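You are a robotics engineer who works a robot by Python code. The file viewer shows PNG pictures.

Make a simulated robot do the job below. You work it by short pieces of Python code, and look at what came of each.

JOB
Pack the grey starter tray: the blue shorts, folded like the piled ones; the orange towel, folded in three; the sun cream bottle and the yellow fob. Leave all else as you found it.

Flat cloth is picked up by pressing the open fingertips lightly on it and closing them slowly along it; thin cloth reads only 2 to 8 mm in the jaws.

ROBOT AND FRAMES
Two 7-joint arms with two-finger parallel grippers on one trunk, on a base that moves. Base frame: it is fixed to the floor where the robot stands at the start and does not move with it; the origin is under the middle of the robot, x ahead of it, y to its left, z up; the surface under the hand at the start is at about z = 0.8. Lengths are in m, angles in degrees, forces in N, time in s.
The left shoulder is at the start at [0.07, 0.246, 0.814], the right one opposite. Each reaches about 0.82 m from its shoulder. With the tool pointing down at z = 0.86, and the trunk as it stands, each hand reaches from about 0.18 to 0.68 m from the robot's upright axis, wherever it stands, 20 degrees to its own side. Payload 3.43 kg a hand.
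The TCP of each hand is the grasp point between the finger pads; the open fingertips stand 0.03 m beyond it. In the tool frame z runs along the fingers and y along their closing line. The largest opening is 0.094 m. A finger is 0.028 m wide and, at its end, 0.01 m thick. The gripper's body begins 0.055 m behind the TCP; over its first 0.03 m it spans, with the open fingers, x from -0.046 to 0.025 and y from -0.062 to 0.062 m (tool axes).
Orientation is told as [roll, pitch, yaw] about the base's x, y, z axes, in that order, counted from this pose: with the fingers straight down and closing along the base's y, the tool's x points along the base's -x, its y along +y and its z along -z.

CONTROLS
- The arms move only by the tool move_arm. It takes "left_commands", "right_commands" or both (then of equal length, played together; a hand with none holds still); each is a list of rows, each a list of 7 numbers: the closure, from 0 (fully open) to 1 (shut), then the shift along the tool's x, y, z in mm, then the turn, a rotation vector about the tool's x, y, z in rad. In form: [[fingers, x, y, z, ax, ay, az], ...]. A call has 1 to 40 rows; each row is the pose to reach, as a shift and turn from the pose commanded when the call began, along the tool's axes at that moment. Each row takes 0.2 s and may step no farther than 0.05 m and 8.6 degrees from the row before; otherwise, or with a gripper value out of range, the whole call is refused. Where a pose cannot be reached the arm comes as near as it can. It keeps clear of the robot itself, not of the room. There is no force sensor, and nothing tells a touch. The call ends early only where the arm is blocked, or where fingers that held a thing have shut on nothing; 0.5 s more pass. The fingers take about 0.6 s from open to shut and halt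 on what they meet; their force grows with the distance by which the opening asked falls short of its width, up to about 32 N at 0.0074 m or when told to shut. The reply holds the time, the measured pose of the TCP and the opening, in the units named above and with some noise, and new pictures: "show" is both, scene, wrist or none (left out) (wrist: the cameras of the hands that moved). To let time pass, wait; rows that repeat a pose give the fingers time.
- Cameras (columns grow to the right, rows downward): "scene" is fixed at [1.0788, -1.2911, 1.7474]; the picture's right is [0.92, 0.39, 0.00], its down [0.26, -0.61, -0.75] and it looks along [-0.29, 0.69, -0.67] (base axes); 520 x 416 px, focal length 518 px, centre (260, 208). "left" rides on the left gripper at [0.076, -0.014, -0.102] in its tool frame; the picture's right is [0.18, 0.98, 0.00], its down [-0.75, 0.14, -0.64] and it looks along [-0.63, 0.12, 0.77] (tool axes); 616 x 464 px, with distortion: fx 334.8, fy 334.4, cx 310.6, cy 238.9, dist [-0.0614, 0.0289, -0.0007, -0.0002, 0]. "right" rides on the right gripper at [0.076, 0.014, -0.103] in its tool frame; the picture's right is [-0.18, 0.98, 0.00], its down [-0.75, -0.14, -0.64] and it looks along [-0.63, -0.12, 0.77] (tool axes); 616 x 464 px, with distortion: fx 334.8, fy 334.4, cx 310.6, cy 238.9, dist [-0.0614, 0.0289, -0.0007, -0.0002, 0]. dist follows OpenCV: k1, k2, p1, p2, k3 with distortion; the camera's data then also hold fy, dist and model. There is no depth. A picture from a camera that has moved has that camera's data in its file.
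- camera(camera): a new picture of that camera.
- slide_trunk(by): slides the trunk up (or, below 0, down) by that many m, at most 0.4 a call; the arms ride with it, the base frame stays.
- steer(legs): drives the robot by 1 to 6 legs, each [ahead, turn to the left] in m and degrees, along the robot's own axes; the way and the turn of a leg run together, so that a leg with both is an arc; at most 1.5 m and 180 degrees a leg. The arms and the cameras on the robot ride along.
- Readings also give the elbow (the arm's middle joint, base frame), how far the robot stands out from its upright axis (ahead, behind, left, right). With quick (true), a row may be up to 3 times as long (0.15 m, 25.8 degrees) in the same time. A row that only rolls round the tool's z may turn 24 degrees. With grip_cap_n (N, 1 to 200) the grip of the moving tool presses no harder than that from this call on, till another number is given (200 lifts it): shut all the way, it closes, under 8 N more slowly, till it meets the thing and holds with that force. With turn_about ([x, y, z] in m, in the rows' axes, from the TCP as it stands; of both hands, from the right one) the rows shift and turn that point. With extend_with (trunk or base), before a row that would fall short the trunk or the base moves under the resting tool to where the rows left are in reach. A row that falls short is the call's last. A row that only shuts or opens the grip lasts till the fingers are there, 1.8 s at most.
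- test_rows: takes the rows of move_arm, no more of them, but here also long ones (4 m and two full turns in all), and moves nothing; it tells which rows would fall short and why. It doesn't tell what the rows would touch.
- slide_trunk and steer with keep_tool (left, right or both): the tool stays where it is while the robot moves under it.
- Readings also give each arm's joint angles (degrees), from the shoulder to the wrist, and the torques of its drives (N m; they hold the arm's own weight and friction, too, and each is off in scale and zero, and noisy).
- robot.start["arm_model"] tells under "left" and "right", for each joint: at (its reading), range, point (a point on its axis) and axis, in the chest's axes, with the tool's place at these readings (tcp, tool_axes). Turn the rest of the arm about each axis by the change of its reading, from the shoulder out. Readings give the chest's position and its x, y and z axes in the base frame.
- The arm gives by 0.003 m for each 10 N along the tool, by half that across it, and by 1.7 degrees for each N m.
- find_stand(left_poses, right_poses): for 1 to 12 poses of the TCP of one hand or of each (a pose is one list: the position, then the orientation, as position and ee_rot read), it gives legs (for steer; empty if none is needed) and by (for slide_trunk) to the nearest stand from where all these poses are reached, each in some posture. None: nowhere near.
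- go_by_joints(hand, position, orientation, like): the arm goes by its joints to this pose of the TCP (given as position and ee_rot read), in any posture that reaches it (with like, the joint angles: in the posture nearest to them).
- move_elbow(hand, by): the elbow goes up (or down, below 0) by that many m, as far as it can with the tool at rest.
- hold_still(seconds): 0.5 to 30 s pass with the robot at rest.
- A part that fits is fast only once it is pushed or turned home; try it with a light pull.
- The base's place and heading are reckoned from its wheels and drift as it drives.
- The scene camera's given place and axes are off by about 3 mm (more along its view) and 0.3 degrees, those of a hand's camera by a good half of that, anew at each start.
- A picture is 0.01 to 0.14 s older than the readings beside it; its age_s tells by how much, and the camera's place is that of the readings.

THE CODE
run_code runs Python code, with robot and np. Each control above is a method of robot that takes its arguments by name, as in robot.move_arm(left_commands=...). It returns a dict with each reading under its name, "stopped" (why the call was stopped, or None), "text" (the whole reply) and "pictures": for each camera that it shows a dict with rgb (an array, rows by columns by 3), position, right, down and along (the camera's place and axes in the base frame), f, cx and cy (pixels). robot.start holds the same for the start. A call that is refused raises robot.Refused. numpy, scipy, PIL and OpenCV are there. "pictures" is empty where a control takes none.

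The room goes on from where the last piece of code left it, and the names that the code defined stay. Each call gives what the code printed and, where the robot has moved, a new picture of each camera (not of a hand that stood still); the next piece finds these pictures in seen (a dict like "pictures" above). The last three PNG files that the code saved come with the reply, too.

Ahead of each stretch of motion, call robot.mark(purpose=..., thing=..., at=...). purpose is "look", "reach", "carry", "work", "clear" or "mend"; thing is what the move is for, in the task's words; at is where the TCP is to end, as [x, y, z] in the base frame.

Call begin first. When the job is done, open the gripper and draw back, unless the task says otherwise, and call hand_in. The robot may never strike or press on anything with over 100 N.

Request:
begin()

```text
The code runs in /workdir/runs/start0.
clock: 0.0
left_position: [0.5069, 0.2958, 0.9999]
left_ee_rot: [0.0, 0.0, 0.0]
left_gripper_width: 0.0939
left_joint angles: [155.5, -12.7, -34.0, 56.3, 76.4, -137.1, 31.4]
left_joint torques: [13.65, 0.49, -3.05, -5.16, -0.05, -0.02, -0.01]
left_elbow: [0.211, 0.199, 1.064]
right_position: [0.3486, -0.0839, 0.9763]
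right_ee_rot: [0.0, -0.1, 0.0]
right_gripper_width: 0.0939
right_joint angles: [151.0, 29.1, 78.5, 91.9, 15.6, -136.6, 117.3]
right_joint torques: [10.05, 0.74, 4.96, -5.8, -0.03, -0.01, -0.04]
right_elbow: [0.204, -0.362, 1.045]
trunk travel left (down, up): [-0.394, 0.446]
robot x, y, heading: [0.0011, 0.0011, 0.2]
stands out: [0.56, 0.27, 0.36, 0.43]
chest position: [0.0001, -0.0, 0.8138]
chest axes: [[1.0, 0.0, -0.0001], [0.0, 1.0, 0.0], [0.0001, 0.0, 1.0]]
at 0 s; pictures: scene, right, left
```

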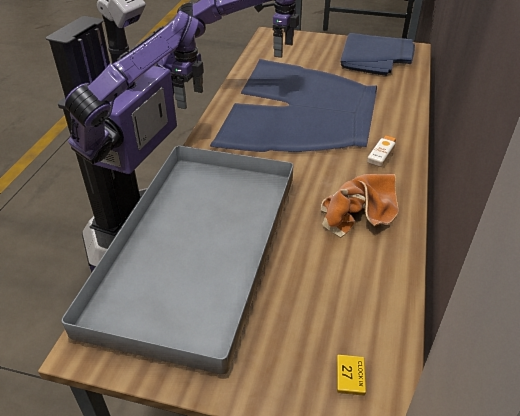

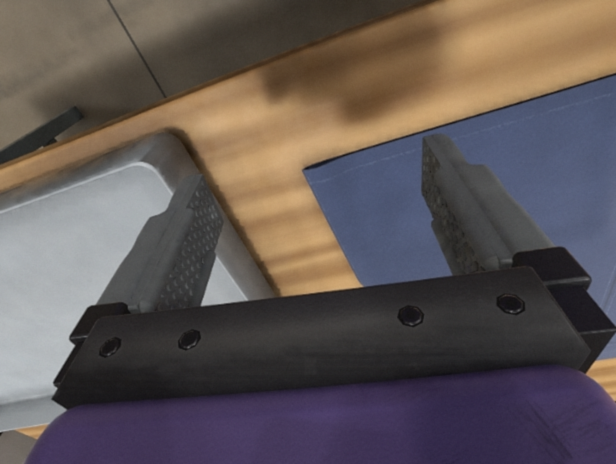

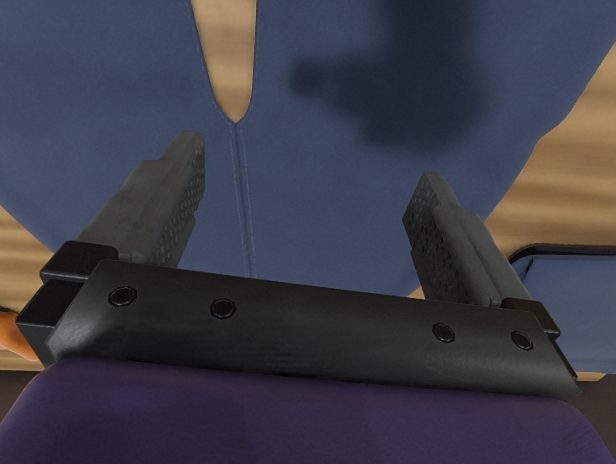

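```python
import numpy as np, cv2
from PIL import Image
print(robot.start.keys())
print({k:(v if k!='rgb' else v.shape) for k,v in robot.start['pictures']['scene'].items()})
print({k:(v if k!='rgb' else v.shape) for k,v in robot.start['pictures']['left'].items()})
print(robot.start['arm_model'])
ims=[robot.camera(camera='scene')['pictures']['scene'] for i in range(8)]
avg=np.mean([i['rgb'].astype(float) for i in ims],0)
S0=dict(ims[0]); S0['rgb']=avg.astype(np.uint8)
def crop(p,box,s,name):
    im=Image.fromarray(p['rgb']).crop(box); im=im.resize((int(im.width*s),int(im.height*s)),Image.LANCZOS); im.save(name)
crop(S0,(0,0,520,416),2.5,'a.png')
crop(S0,(300,20,440,100),8,'b.png')
crop(S0,(300,120,420,250),8,'c.png')
```

```text
dict_keys(['stopped', 'text', 'clock', 'left_position', 'left_ee_rot', 'left_gripper_width', 'left_joint angles', 'left_joint torques', 'left_elbow', 'right_position', 'right_ee_rot', 'right_gripper_width', 'right_joint angles', 'right_joint torques', 'right_elbow', 'trunk travel left (down, up)', 'robot x, y, heading', 'stands out', 'chest position', 'chest axes', 'pictures', 'arm_model'])
{'position': array([ 1.0788, -1.2911,  1.7474]), 'right': array([0.9209, 0.3899, 0.    ]), 'down': array([ 0.2595, -0.613 , -0.7463]), 'along': array([-0.291 ,  0.6872, -0.6657]), 'f': 518.2, 'cx': 260.0, 'cy': 208.0, 'age_s': 0.089, 'rgb': (416, 520, 3)}
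{'position': array([0.4311, 0.282 , 1.1015]), 'right': array([-0.1835,  0.983 , -0.0011]), 'down': array([0.7532, 0.1414, 0.6424]), 'along': array([ 0.6317,  0.117 , -0.7664]), 'f': 334.8, 'cx': 310.6, 'cy': 238.9, 'fy': 334.4, 'dist': array([-0.0614,  0.0289, -0.0007, -0.0002,  0.    ]), 'model': 'radial', 'age_s': 0.012, 'rgb': (464, 616, 3)}
{'left': {'at': [155.54, -12.67, -34.0, 56.34, 76.44, -137.06, 31.4], 'range': [[-66.0, 170.0], [-23.0, 147.0], [-147.0, 147.0], [2.0, 144.0], [-164.0, 164.0], [-164.0, 164.0], [-172.0, 172.0]], 'point': [[0.0699, 0.1771, 0.0001], [0.0699, 0.2463, 0.0001], [0.105, 0.2272, 0.0772], [0.2107, 0.1989, 0.2504], [0.3032, 0.2202, 0.3082], [0.5066, 0.2958, 0.3763], [0.5066, 0.2958, 0.3213]], 'axis': [[0.0, -1.0, 0.0], [-0.9103, 0.0, 0.4139], [-0.4038, 0.2193, -0.8882], [-0.4338, 0.8089, 0.397], [-0.8943, -0.3326, -0.2995], [-0.452, -0.7387, 0.4999], [-0.001, 0.0002, 1.0]], 'slides': [False, False, False, False, False, False, False], 'tcp': [0.5067, 0.2957, 0.1863], 'tool_axes': [[-1.0, 0.0006, -0.001], [0.0006, 1.0, -0.0002], [0.001, -0.0002, -1.0]]}, 'right': {'at': [151.03, 29.14, 78.49, 91.9, 15.6, -136.61, 117.27], 'range': [[-66.0, 170.0], [-23.0, 147.0], [-147.0, 147.0], [2.0, 144.0], [-164.0, 164.0], [-164.0, 164.0], [-172.0, 172.0]], 'point': [[0.0699, -0.1771, 0.0001], [0.0699, -0.2463, 0.0001], [0.1066, -0.2886, 0.0665], [0.2044, -0.3619, 0.2309], [0.2592, -0.2822, 0.2855], [0.3482, -0.084, 0.3526], [0.3483, -0.0839, 0.2976]], 'axis': [[0.0, -1.0, 0.0], [0.875, 0.0, -0.4842], [0.4229, -0.4869, 0.7642], [-0.8104, 0.1742, 0.5594], [0.3913, 0.8716, 0.2954], [0.77, 0.3973, -0.4992], [0.0012, 0.0002, -1.0]], 'slides': [False, False, False, False, False, False, False], 'tcp': [0.3484, -0.0839, 0.1626], 'tool_axes': [[-1.0, -0.0006, -0.0012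], [-0.0006, 1.0, 0.0002], [0.0012, 0.0002, -1.0]]}}
at 0 s; pictures: a.png, b.png, c.png
```

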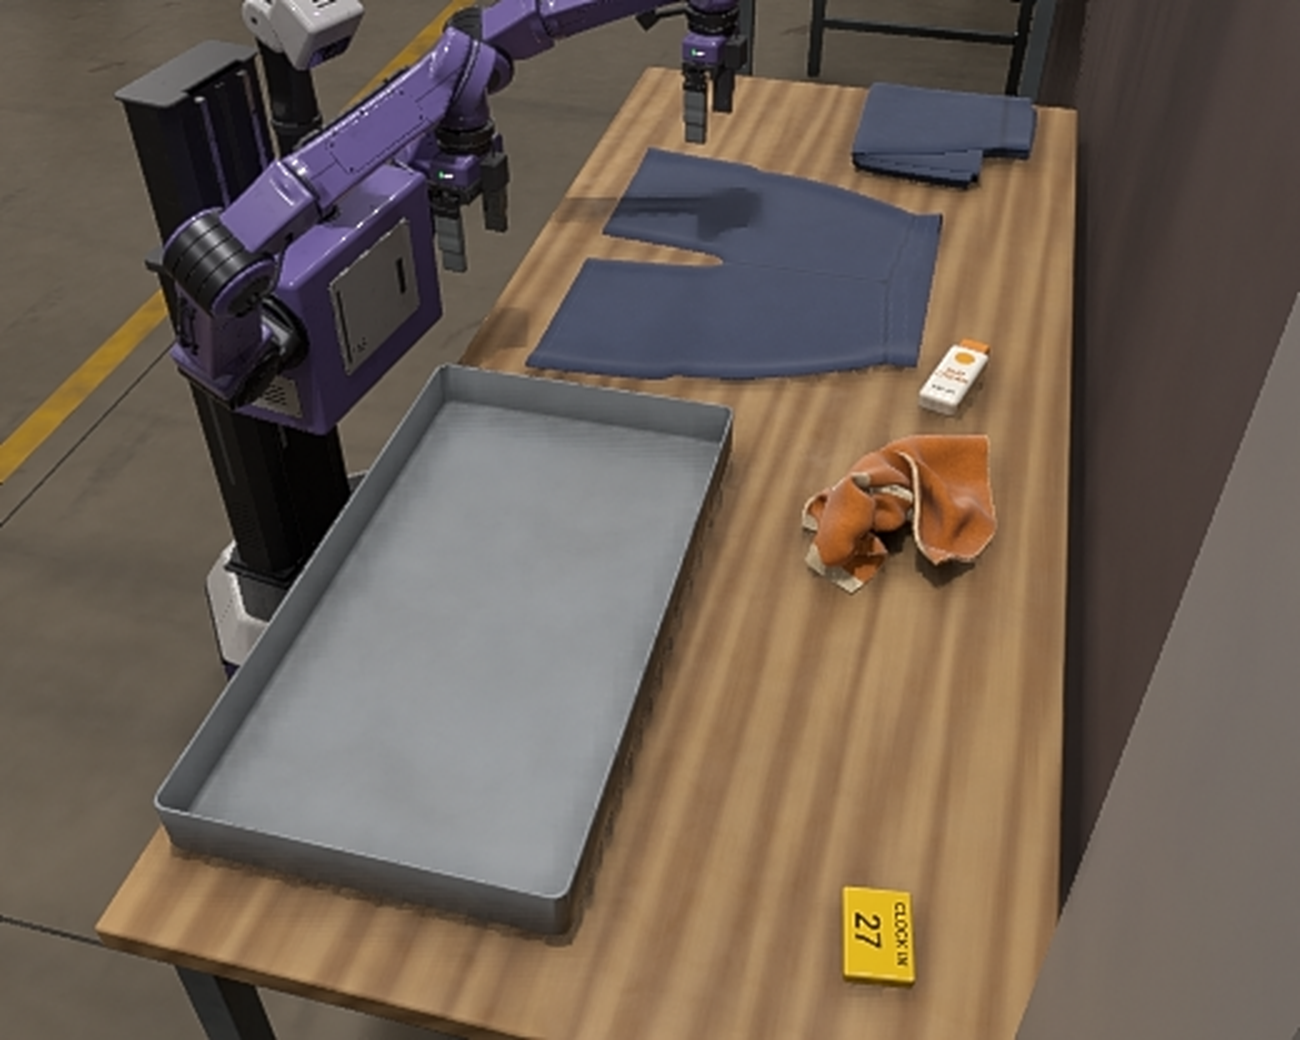

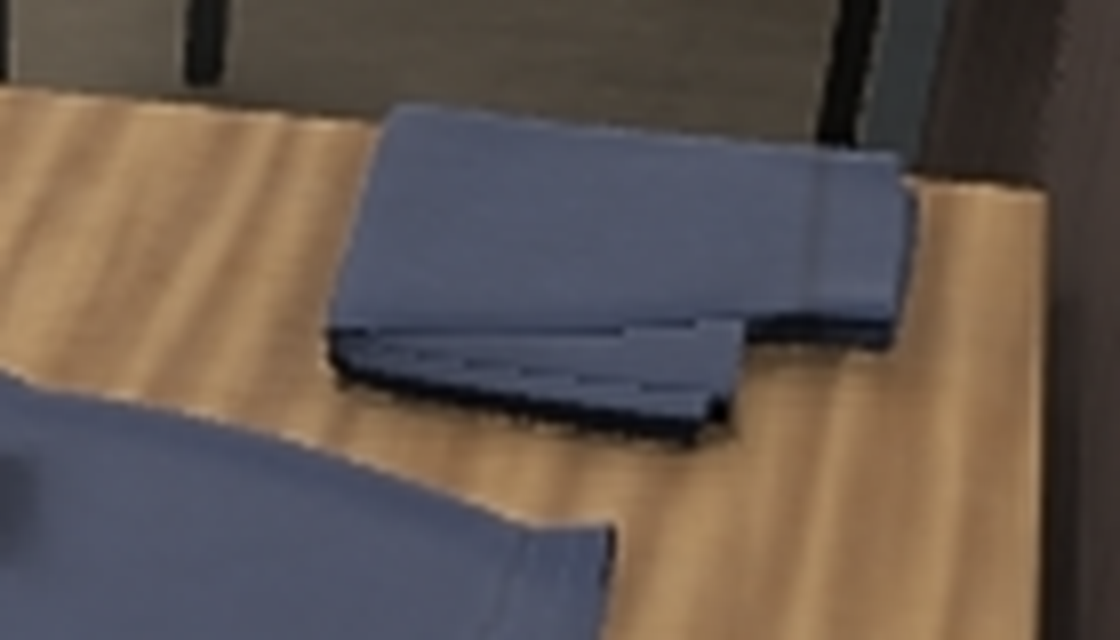

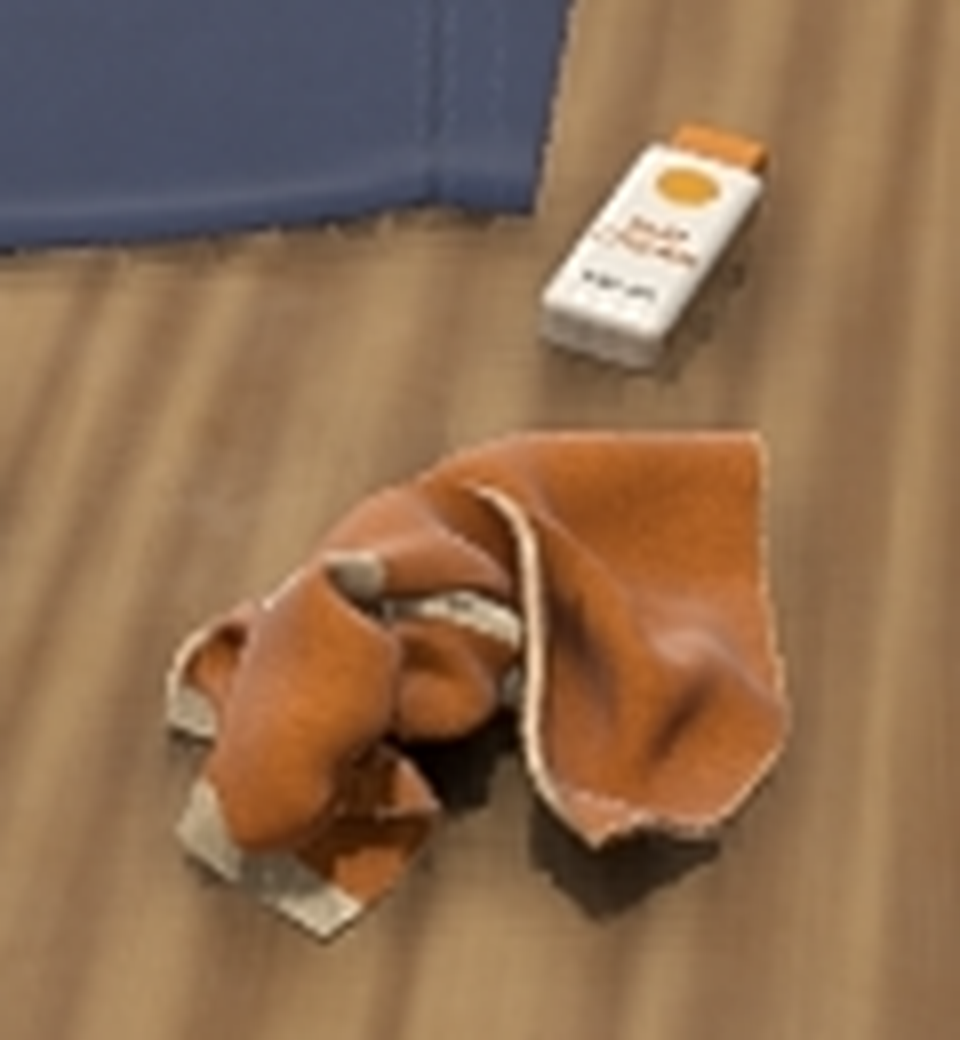

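```python
from PIL import ImageDraw
from scipy.spatial.transform import Rotation as Rot
def K(p): return np.array([[p['f'],0,p['cx']],[0,p.get('fy',p['f']),p['cy']],[0,0,1.]])
def Rm(p): return np.array([p['right'],p['down'],p['along']])
def proj(p,X):
    X=np.atleast_2d(np.array(X,float)); c=(X-p['position'])@Rm(p).T
    x=c[:,0]/c[:,2]; y=c[:,1]/c[:,2]
    if 'dist' in p:
        k1,k2,p1,p2,k3=p['dist']; r2=x*x+y*y; s=1+k1*r2+k2*r2*r2+k3*r2**3
        x,y=x*s+2*p1*x*y+p2*(r2+2*x*x), y*s+p1*(r2+2*y*y)+2*p2*x*y
    o=np.stack([x*p['f']+p['cx'],y*p.get('fy',p['f'])+p['cy']],1)
    o[c[:,2]<=0]=-1e4
    return o
def ray(p,u,v):
    if 'dist' in p:
        x,y=cv2.undistortPoints(np.array([[[u,v]]],float),K(p),np.array(p['dist'],float))[0,0]
    else: x,y=(u-p['cx'])/p['f'],(v-p['cy'])/p['f']
    d=Rm(p).T@np.array([x,y,1.]); return d/np.linalg.norm(d)
def onz(p,u,v,z=0.8):
    d=ray(p,u,v); return p['position']+d*(z-p['position'][2])/d[2]
def tri(obs):
    A=np.zeros((3,3)); b=np.zeros(3)
    for p,u,v in obs:
        d=ray(p,u,v); M=np.eye(3)-np.outer(d,d); A+=M; b+=M@p['position']
    X=np.linalg.solve(A,b)
    return X,[np.round(proj(p,X)[0]-[u,v],1) for p,u,v in obs]
def top(p,x0,x1,y0,y1,z=0.8,res=0.001,name='t.png',grid=0.05,pts=None):
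    # picture: up = +x, left = +y
    xs=np.arange(x1,x0,-res); ys=np.arange(y1,y0,-res)
    XX,YY=np.meshgrid(xs,ys,indexing='ij')
    uv=proj(p,np.stack([XX.ravel(),YY.ravel(),np.full(XX.size,z)],1)).reshape(XX.shape+(2,)).astype(np.float32)
    im=Image.fromarray(cv2.remap(p['rgb'],uv[...,0],uv[...,1],cv2.INTER_CUBIC))
    d=ImageDraw.Draw(im,'RGBA')
    if grid:
        for x in np.arange(np.ceil(x0/grid)*grid,x1,grid):
            r=(x1-x)/res; d.line([(0,r),(im.width,r)],fill=(255,255,255,60)); d.text((2,r),'%.2f'%x,fill=(255,255,0))
        for y in np.arange(np.ceil(y0/grid)*grid,y1,grid):
            c=(y1-y)/res; d.line([(c,0),(c,im.height)],fill=(255,255,255,60)); d.text((c,2),'%.2f'%y,fill=(255,255,0))
    if pts is not None:
        for q in pts:
            c=(y1-q[1])/res; r=(x1-q[0])/res; d.ellipse([c-3,r-3,c+3,r+3],outline=(255,0,0))
    if name: im.save(name)
    return im
L0=robot.start['pictures']['left']; R0=robot.start['pictures']['right']
top(S0,0.2,1.1,-0.95,1.0,res=0.00125,name='a.png',grid=0.1)
top(L0,0.3,1.1,-0.2,1.0,res=0.001,name='b.png')
top(R0,0.2,0.8,-0.6,0.4,res=0.001,name='c.png')
print(tri([(S0,721/2.5-.5,262/2.5-.5),(L0,236,123)]))
print(tri([(S0,527/2.5-.5,362/2.5-.5),(R0,303,170)]))
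```

```text
(array([0.5475461 , 0.23302807, 0.80406556]), [array([ 1.8, -0.5]), array([-2.9, -7.6])])
(array([ 0.40988695, -0.10471143,  0.81125315]), [array([ 1. , -0.5]), array([-3.1, -2.7])])
at 0 s; pictures: a.png, b.png, c.png
```

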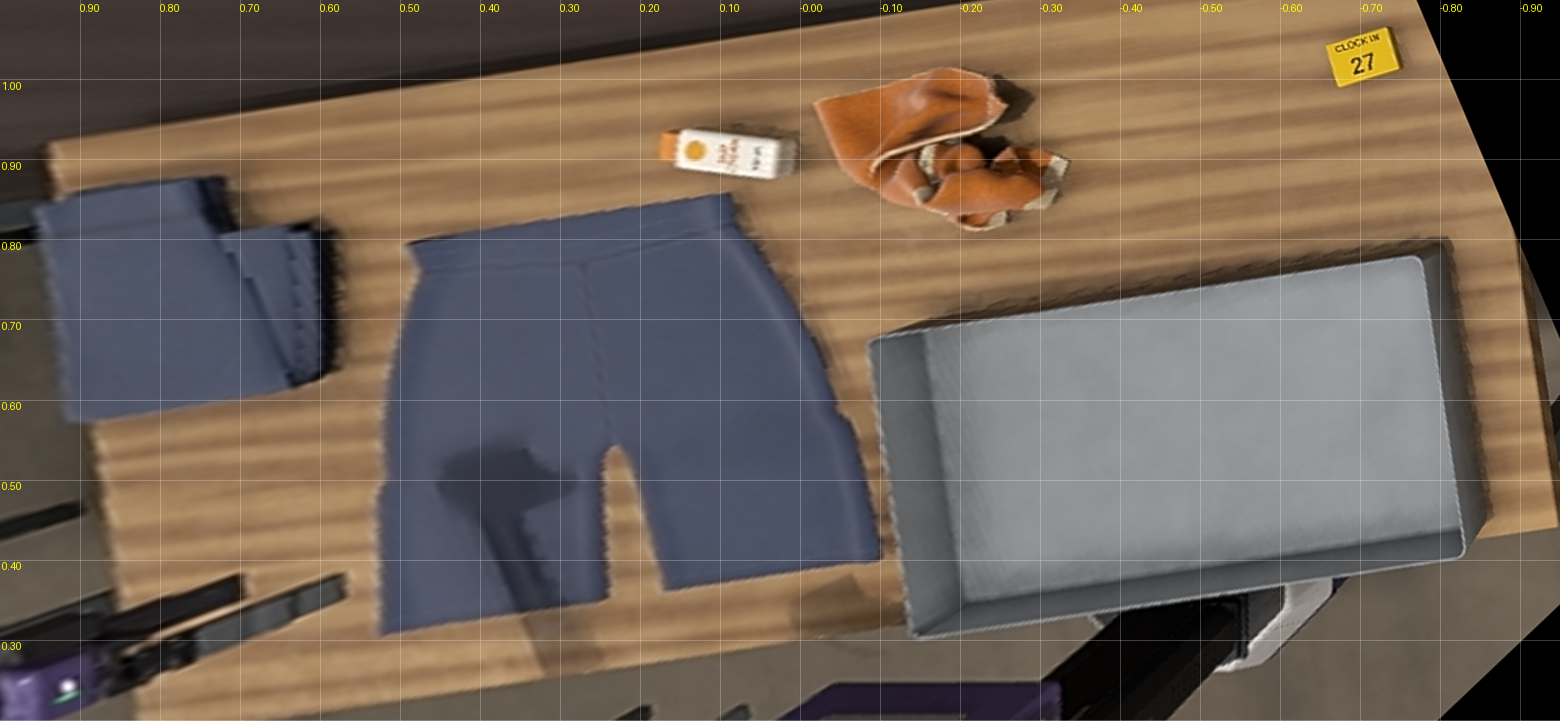

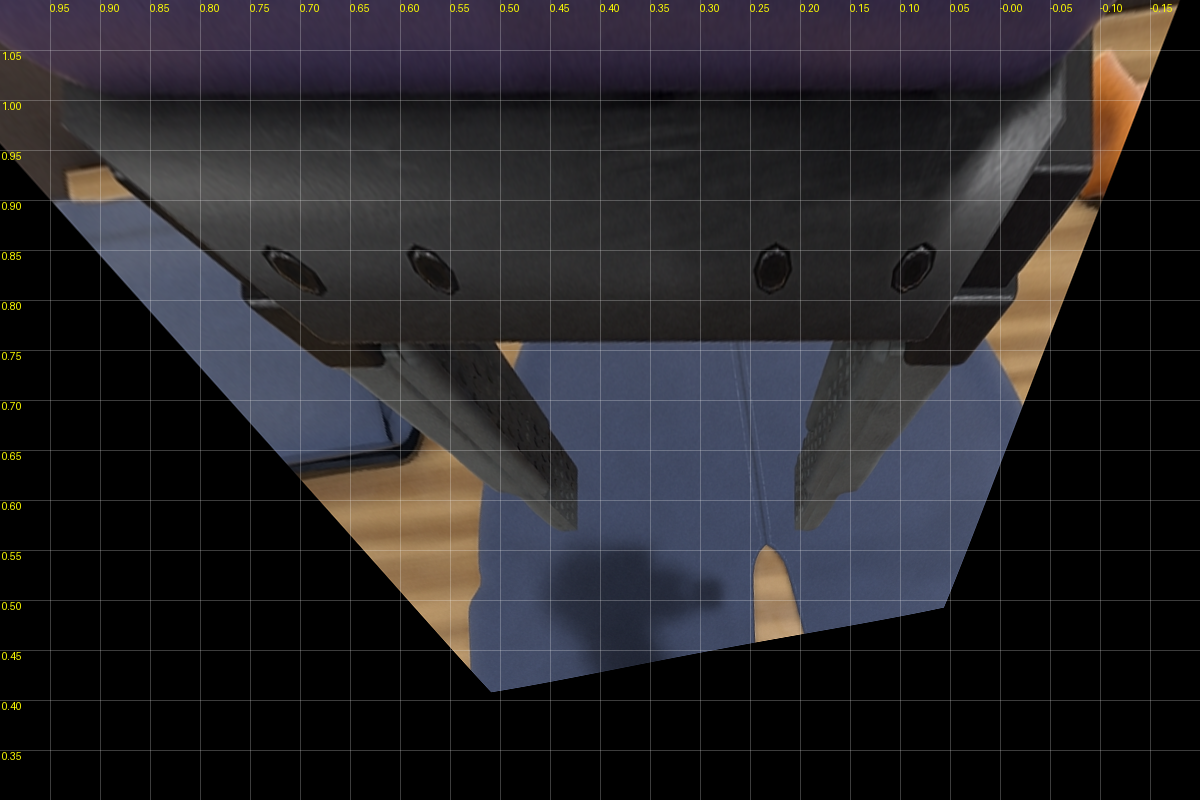

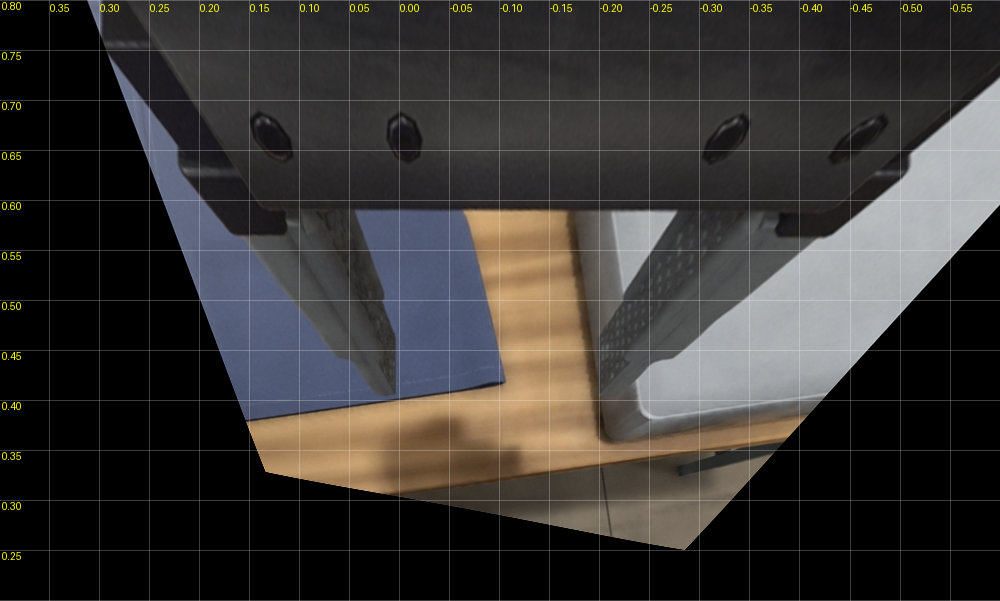

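```python
from scipy.optimize import least_squares
AM=robot.start['arm_model']
def fk(hand,q):
    m=AM[hand]; R=np.eye(3); t=np.zeros(3); pts=[]; axs=[]
    for i in range(7):
        p=np.array(m['point'][i]); a=np.array(m['axis'][i]); a=a/np.linalg.norm(a)
        pts.append(R@p+t); axs.append(R@a)
        Ri=Rot.from_rotvec(a*np.radians(q[i]-m['at'][i])).as_matrix()
        t=R@(p-Ri@p)+t; R=R@Ri
    return R@np.array(m['tcp'])+t, R@np.array(m['tool_axes']).T, np.array(pts), np.array(axs)
crop(S0,(30,0,230,300),4,'a.png')
crop(S0,(0,300,260,416),4,'b.png')
# chest corners
def sym(a,b):
    def f(x): return np.r_[proj(S0,[x[0],x[1],x[2]])[0]-a, proj(S0,[x[0],-x[1],x[2]])[0]-b]
    r=least_squares(f,[0.1,0.1,0.8]); return r.x.round(3),r.fun.round(1)
print('bottom',sym(np.array([441,315])/2.5,np.array([325,432])/2.5))
print('top',sym(np.array([421,175])/2.5,np.array([290,290])/2.5))
for h in('left','right'):
    P=np.array(robot.start[h+'_position'])
    print(h,[proj(S0,P+[dx,dy,-0.03])[0].round(1) for dx in(-0.014,0.014) for dy in(-0.057,0.057)])
crop(S0,(160,0,320,120),8,'c.png')
```

```text
bottom (array([0.112, 0.16 , 0.646]), array([ 0.,  0., -0., -0.]))
top (array([0.106, 0.165, 0.876]), array([ 0.5,  0.6, -0.4, -0.5]))
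left [array([277. ,  56.2]), array([288.9,  42.8]), array([284.8,  57.6]), array([296.4,  44.1])]
right [array([180.3, 107. ]), array([198.4,  89.5]), array([188.6, 108.9]), array([206.4,  91.2])]
at 0 s; pictures: a.png, b.png, c.png
```

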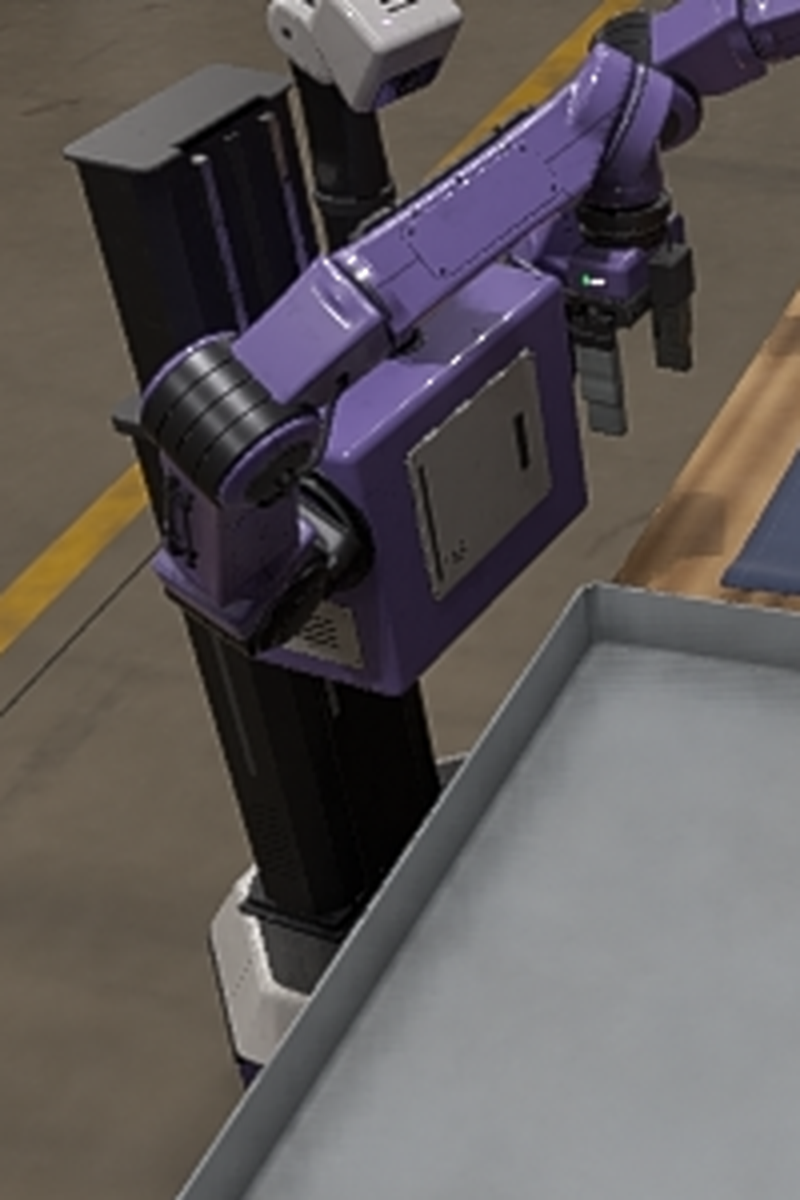

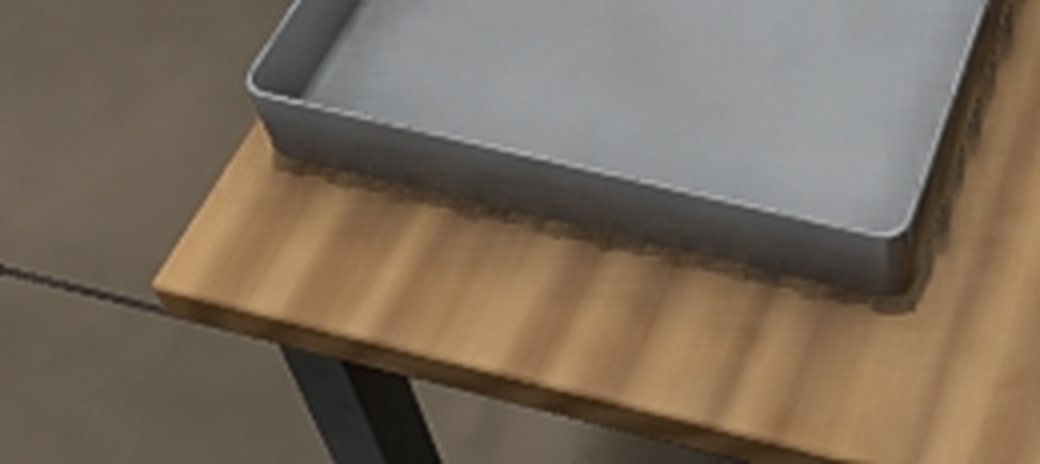

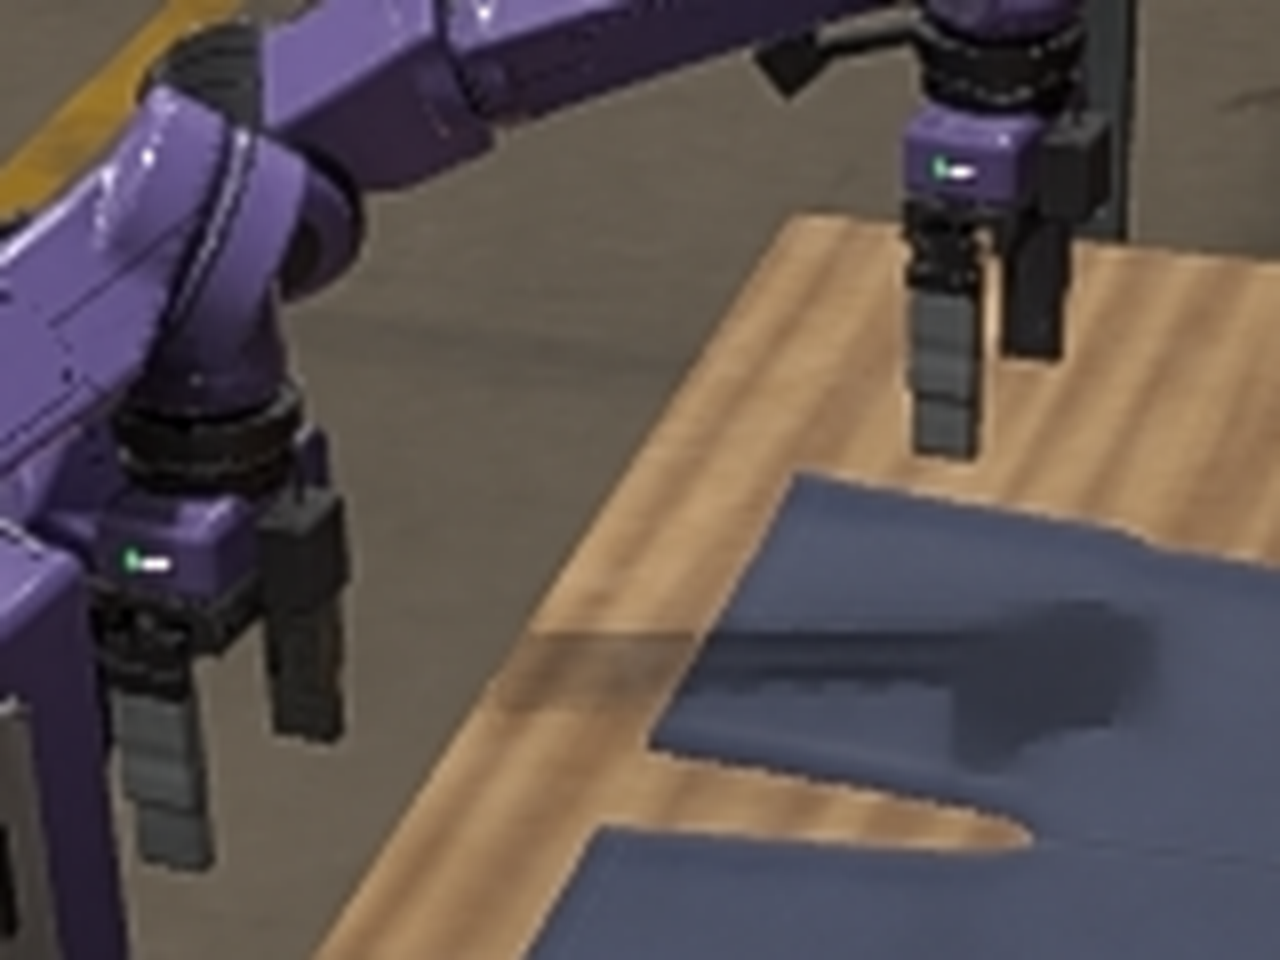

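```python
def fixS(p):
    p=dict(p)
    w=-(3.0/518.2)*np.array(p['down'])*-1   # small turn about the picture's down axis
    Rr=Rot.from_rotvec(w).as_matrix()
    for k in('right','down','along'): p[k]=Rr@np.array(p[k])
    return p
def scene(n=6):
    ims=[robot.camera(camera='scene')['pictures']['scene'] for i in range(n)]
    p=dict(ims[0]); p['rgb']=np.mean([i['rgb'].astype(float) for i in ims],0).astype(np.uint8); return fixS(p)
def cam(h,n=3):
    ims=[robot.camera(camera=h)['pictures'][h] for i in range(n)]
    p=dict(ims[-1]); p['rgb']=np.mean([i['rgb'].astype(float) for i in ims],0).astype(np.uint8); return p
S0raw=S0; S0=fixS(S0raw)
for h in('left','right'):
    P=np.array(robot.start[h+'_position'])
    print(h,[proj(S0,P+[dx,-0.057,-0.03])[0].round(1) for dx in(-0.014,0.014)])
print('crotch',tri([(S0,160+1032/8-.5,836/8-.5),(L0,236,123)]))
print('hem',tri([(S0,527/2.5-.5,362/2.5-.5),(R0,303,170)]))
print('column',sym(np.array([30+290/4,85/4]),np.array([30+152/4,167/4])), sym(np.array([30+215/4,65/4]),np.array([30+66/4,153/4])))
# table edge from right cam vs. scene for several heights
for z in (0.79,0.8,0.81):
    a=[onz(R0,u,v,z) for u,v in[(160,100),(425,3)]]
    b=[onz(S0,160+u/8-.5,v/8-.5,z) for u,v in[(315,958),(790,216)]]+[onz(S0,152/4-.5,300+288/4-.5,z)]
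    print(z,np.round(a,3).tolist(),np.round(b,3).tolist())
crop(R0,(100,0,450,300),3,'a.png')
crop(L0,(416,180,616,400),5,'b.png')
top(S0,0.5,1.0,0.5,1.05,z=0.83,res=0.0006,name='c.png')
```

```text
left [array([274. ,  56.2]), array([281.8,  57.7])]
right [array([177.2, 106.9]), array([185.5, 108.8])]
crotch (array([0.5538025 , 0.23558127, 0.80336254]), [array([ 0.1, -0. ]), array([-0.3, -0.6])])
hem (array([ 0.41488143, -0.10243655,  0.8088349 ]), [array([-0.2,  0.1]), array([0.6, 0.5])])
column (array([-0.07 ,  0.09 ,  1.055]), array([-0.1, -0.2,  0.1,  0.2])) (array([-0.149,  0.095,  1.057]), array([ 0.1,  0.2, -0.1, -0.2]))
0.79 [[0.336, -0.211, 0.79], [0.308, 0.008, 0.79]] [[0.298, 0.041, 0.79], [0.18, 0.847, 0.79], [0.443, -0.941, 0.79]]
0.8 [[0.334, -0.206, 0.8], [0.306, 0.005, 0.8]] [[0.306, 0.027, 0.8], [0.189, 0.824, 0.8], [0.449, -0.944, 0.8]]
0.81 [[0.332, -0.201, 0.81], [0.305, 0.003, 0.81]] [[0.314, 0.013, 0.81], [0.199, 0.802, 0.81], [0.456, -0.948, 0.81]]
at 0 s; pictures: a.png, b.png, c.png
```

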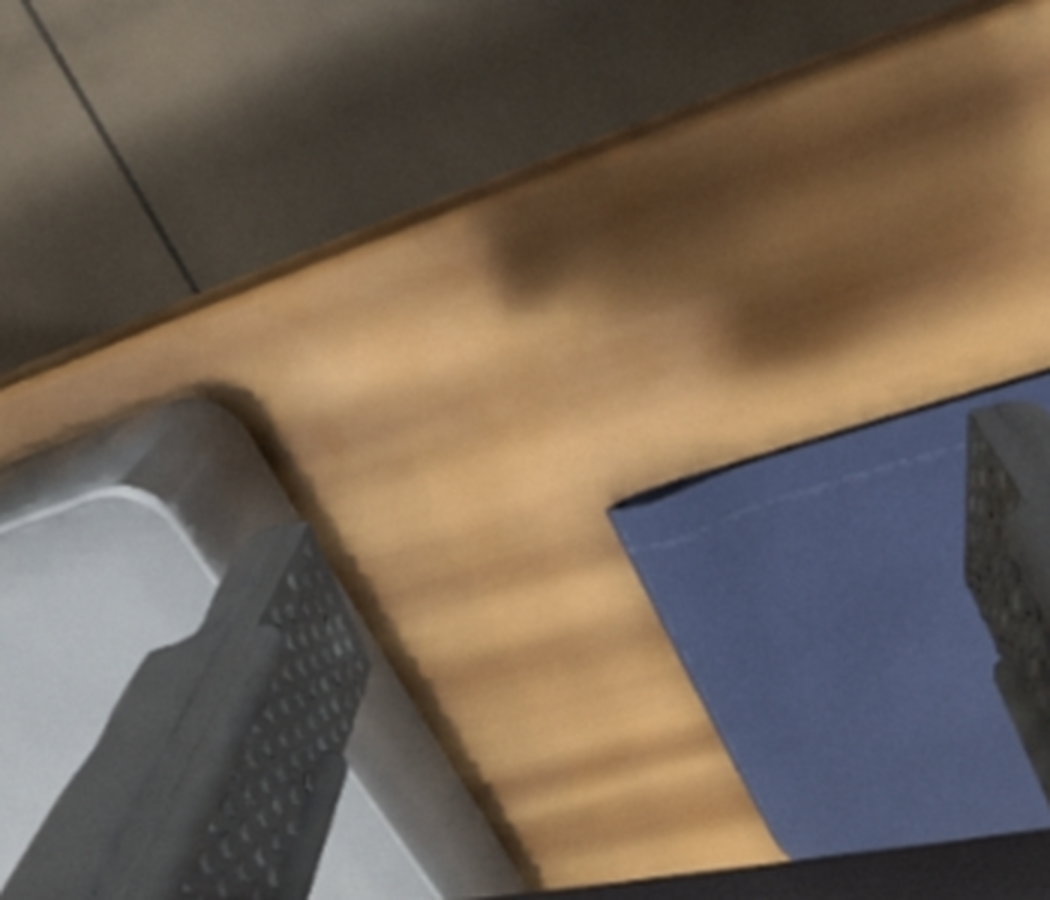

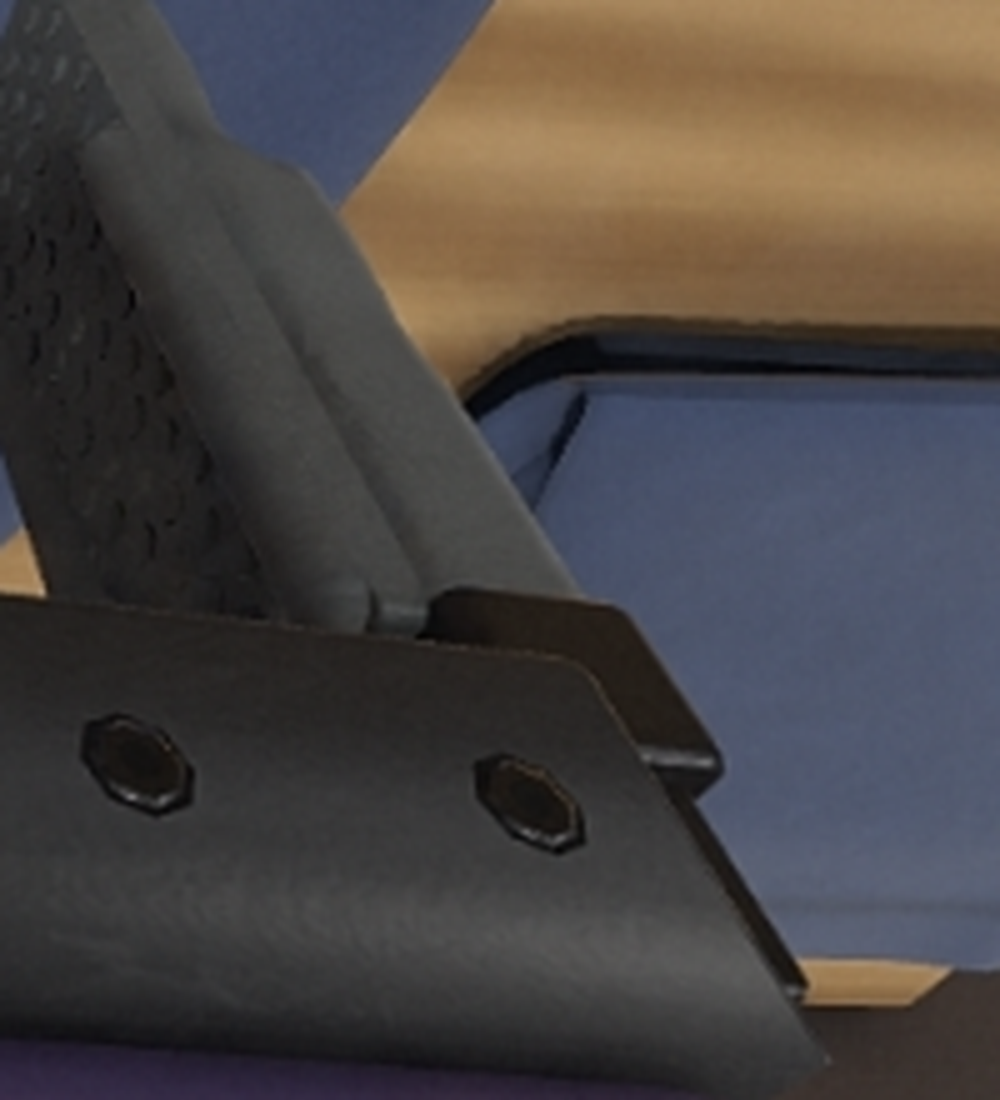

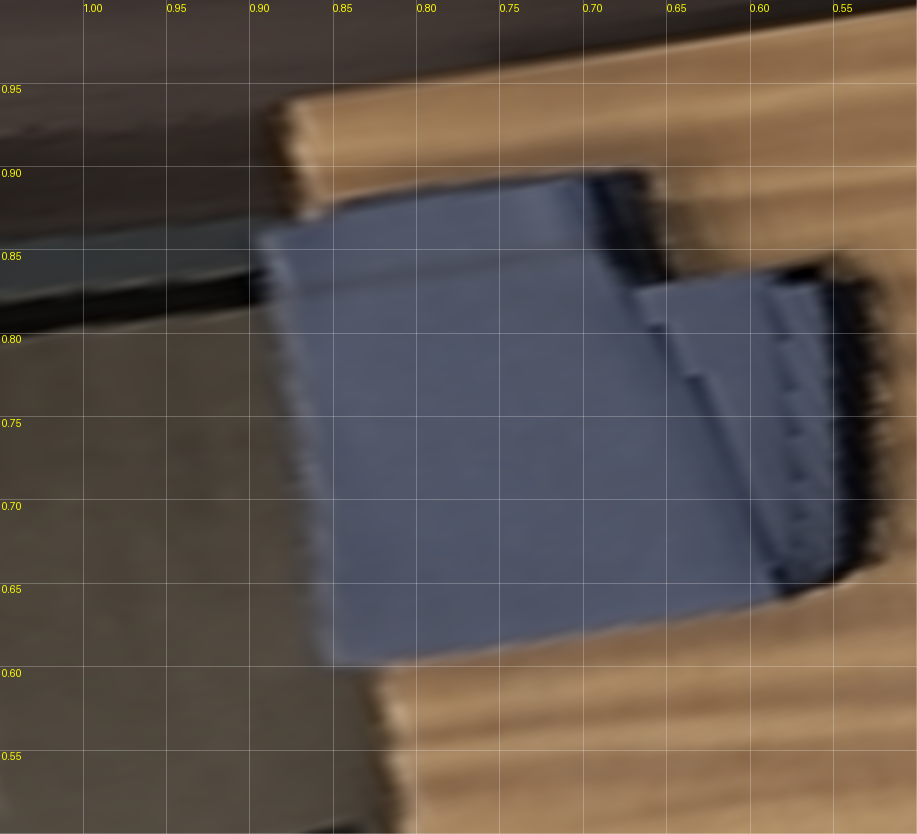

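```python
PHI=np.radians(8.35)
RT=Rot.from_euler('z',PHI).as_matrix()
def T2B(p): return RT@np.array(p,float)
def B2T(p): return RT.T@np.array(p,float)
def inT(p):
    p=dict(p)
    for k in('position','right','down','along'): p[k]=RT.T@np.array(p[k])
    return p
top(inT(S0),0.28,1.08,-0.25,0.85,z=0.805,res=0.0008,name='a.png')
top(inT(S0),0.28,1.08,-0.95,-0.1,z=0.80,res=0.0008,name='b.png')
top(inT(S0),0.28,1.08,-0.95,-0.1,z=0.86,res=0.0008,name='c.png')
print('tray rim corner',B2T(tri([(S0,443/2.5-.5,366/2.5-.5),(R0,100+135/3,490/3)])[0]))
```

```text
tray rim corner [ 0.32703192 -0.26020824  0.85751278]
at 0 s; pictures: a.png, b.png, c.png
```

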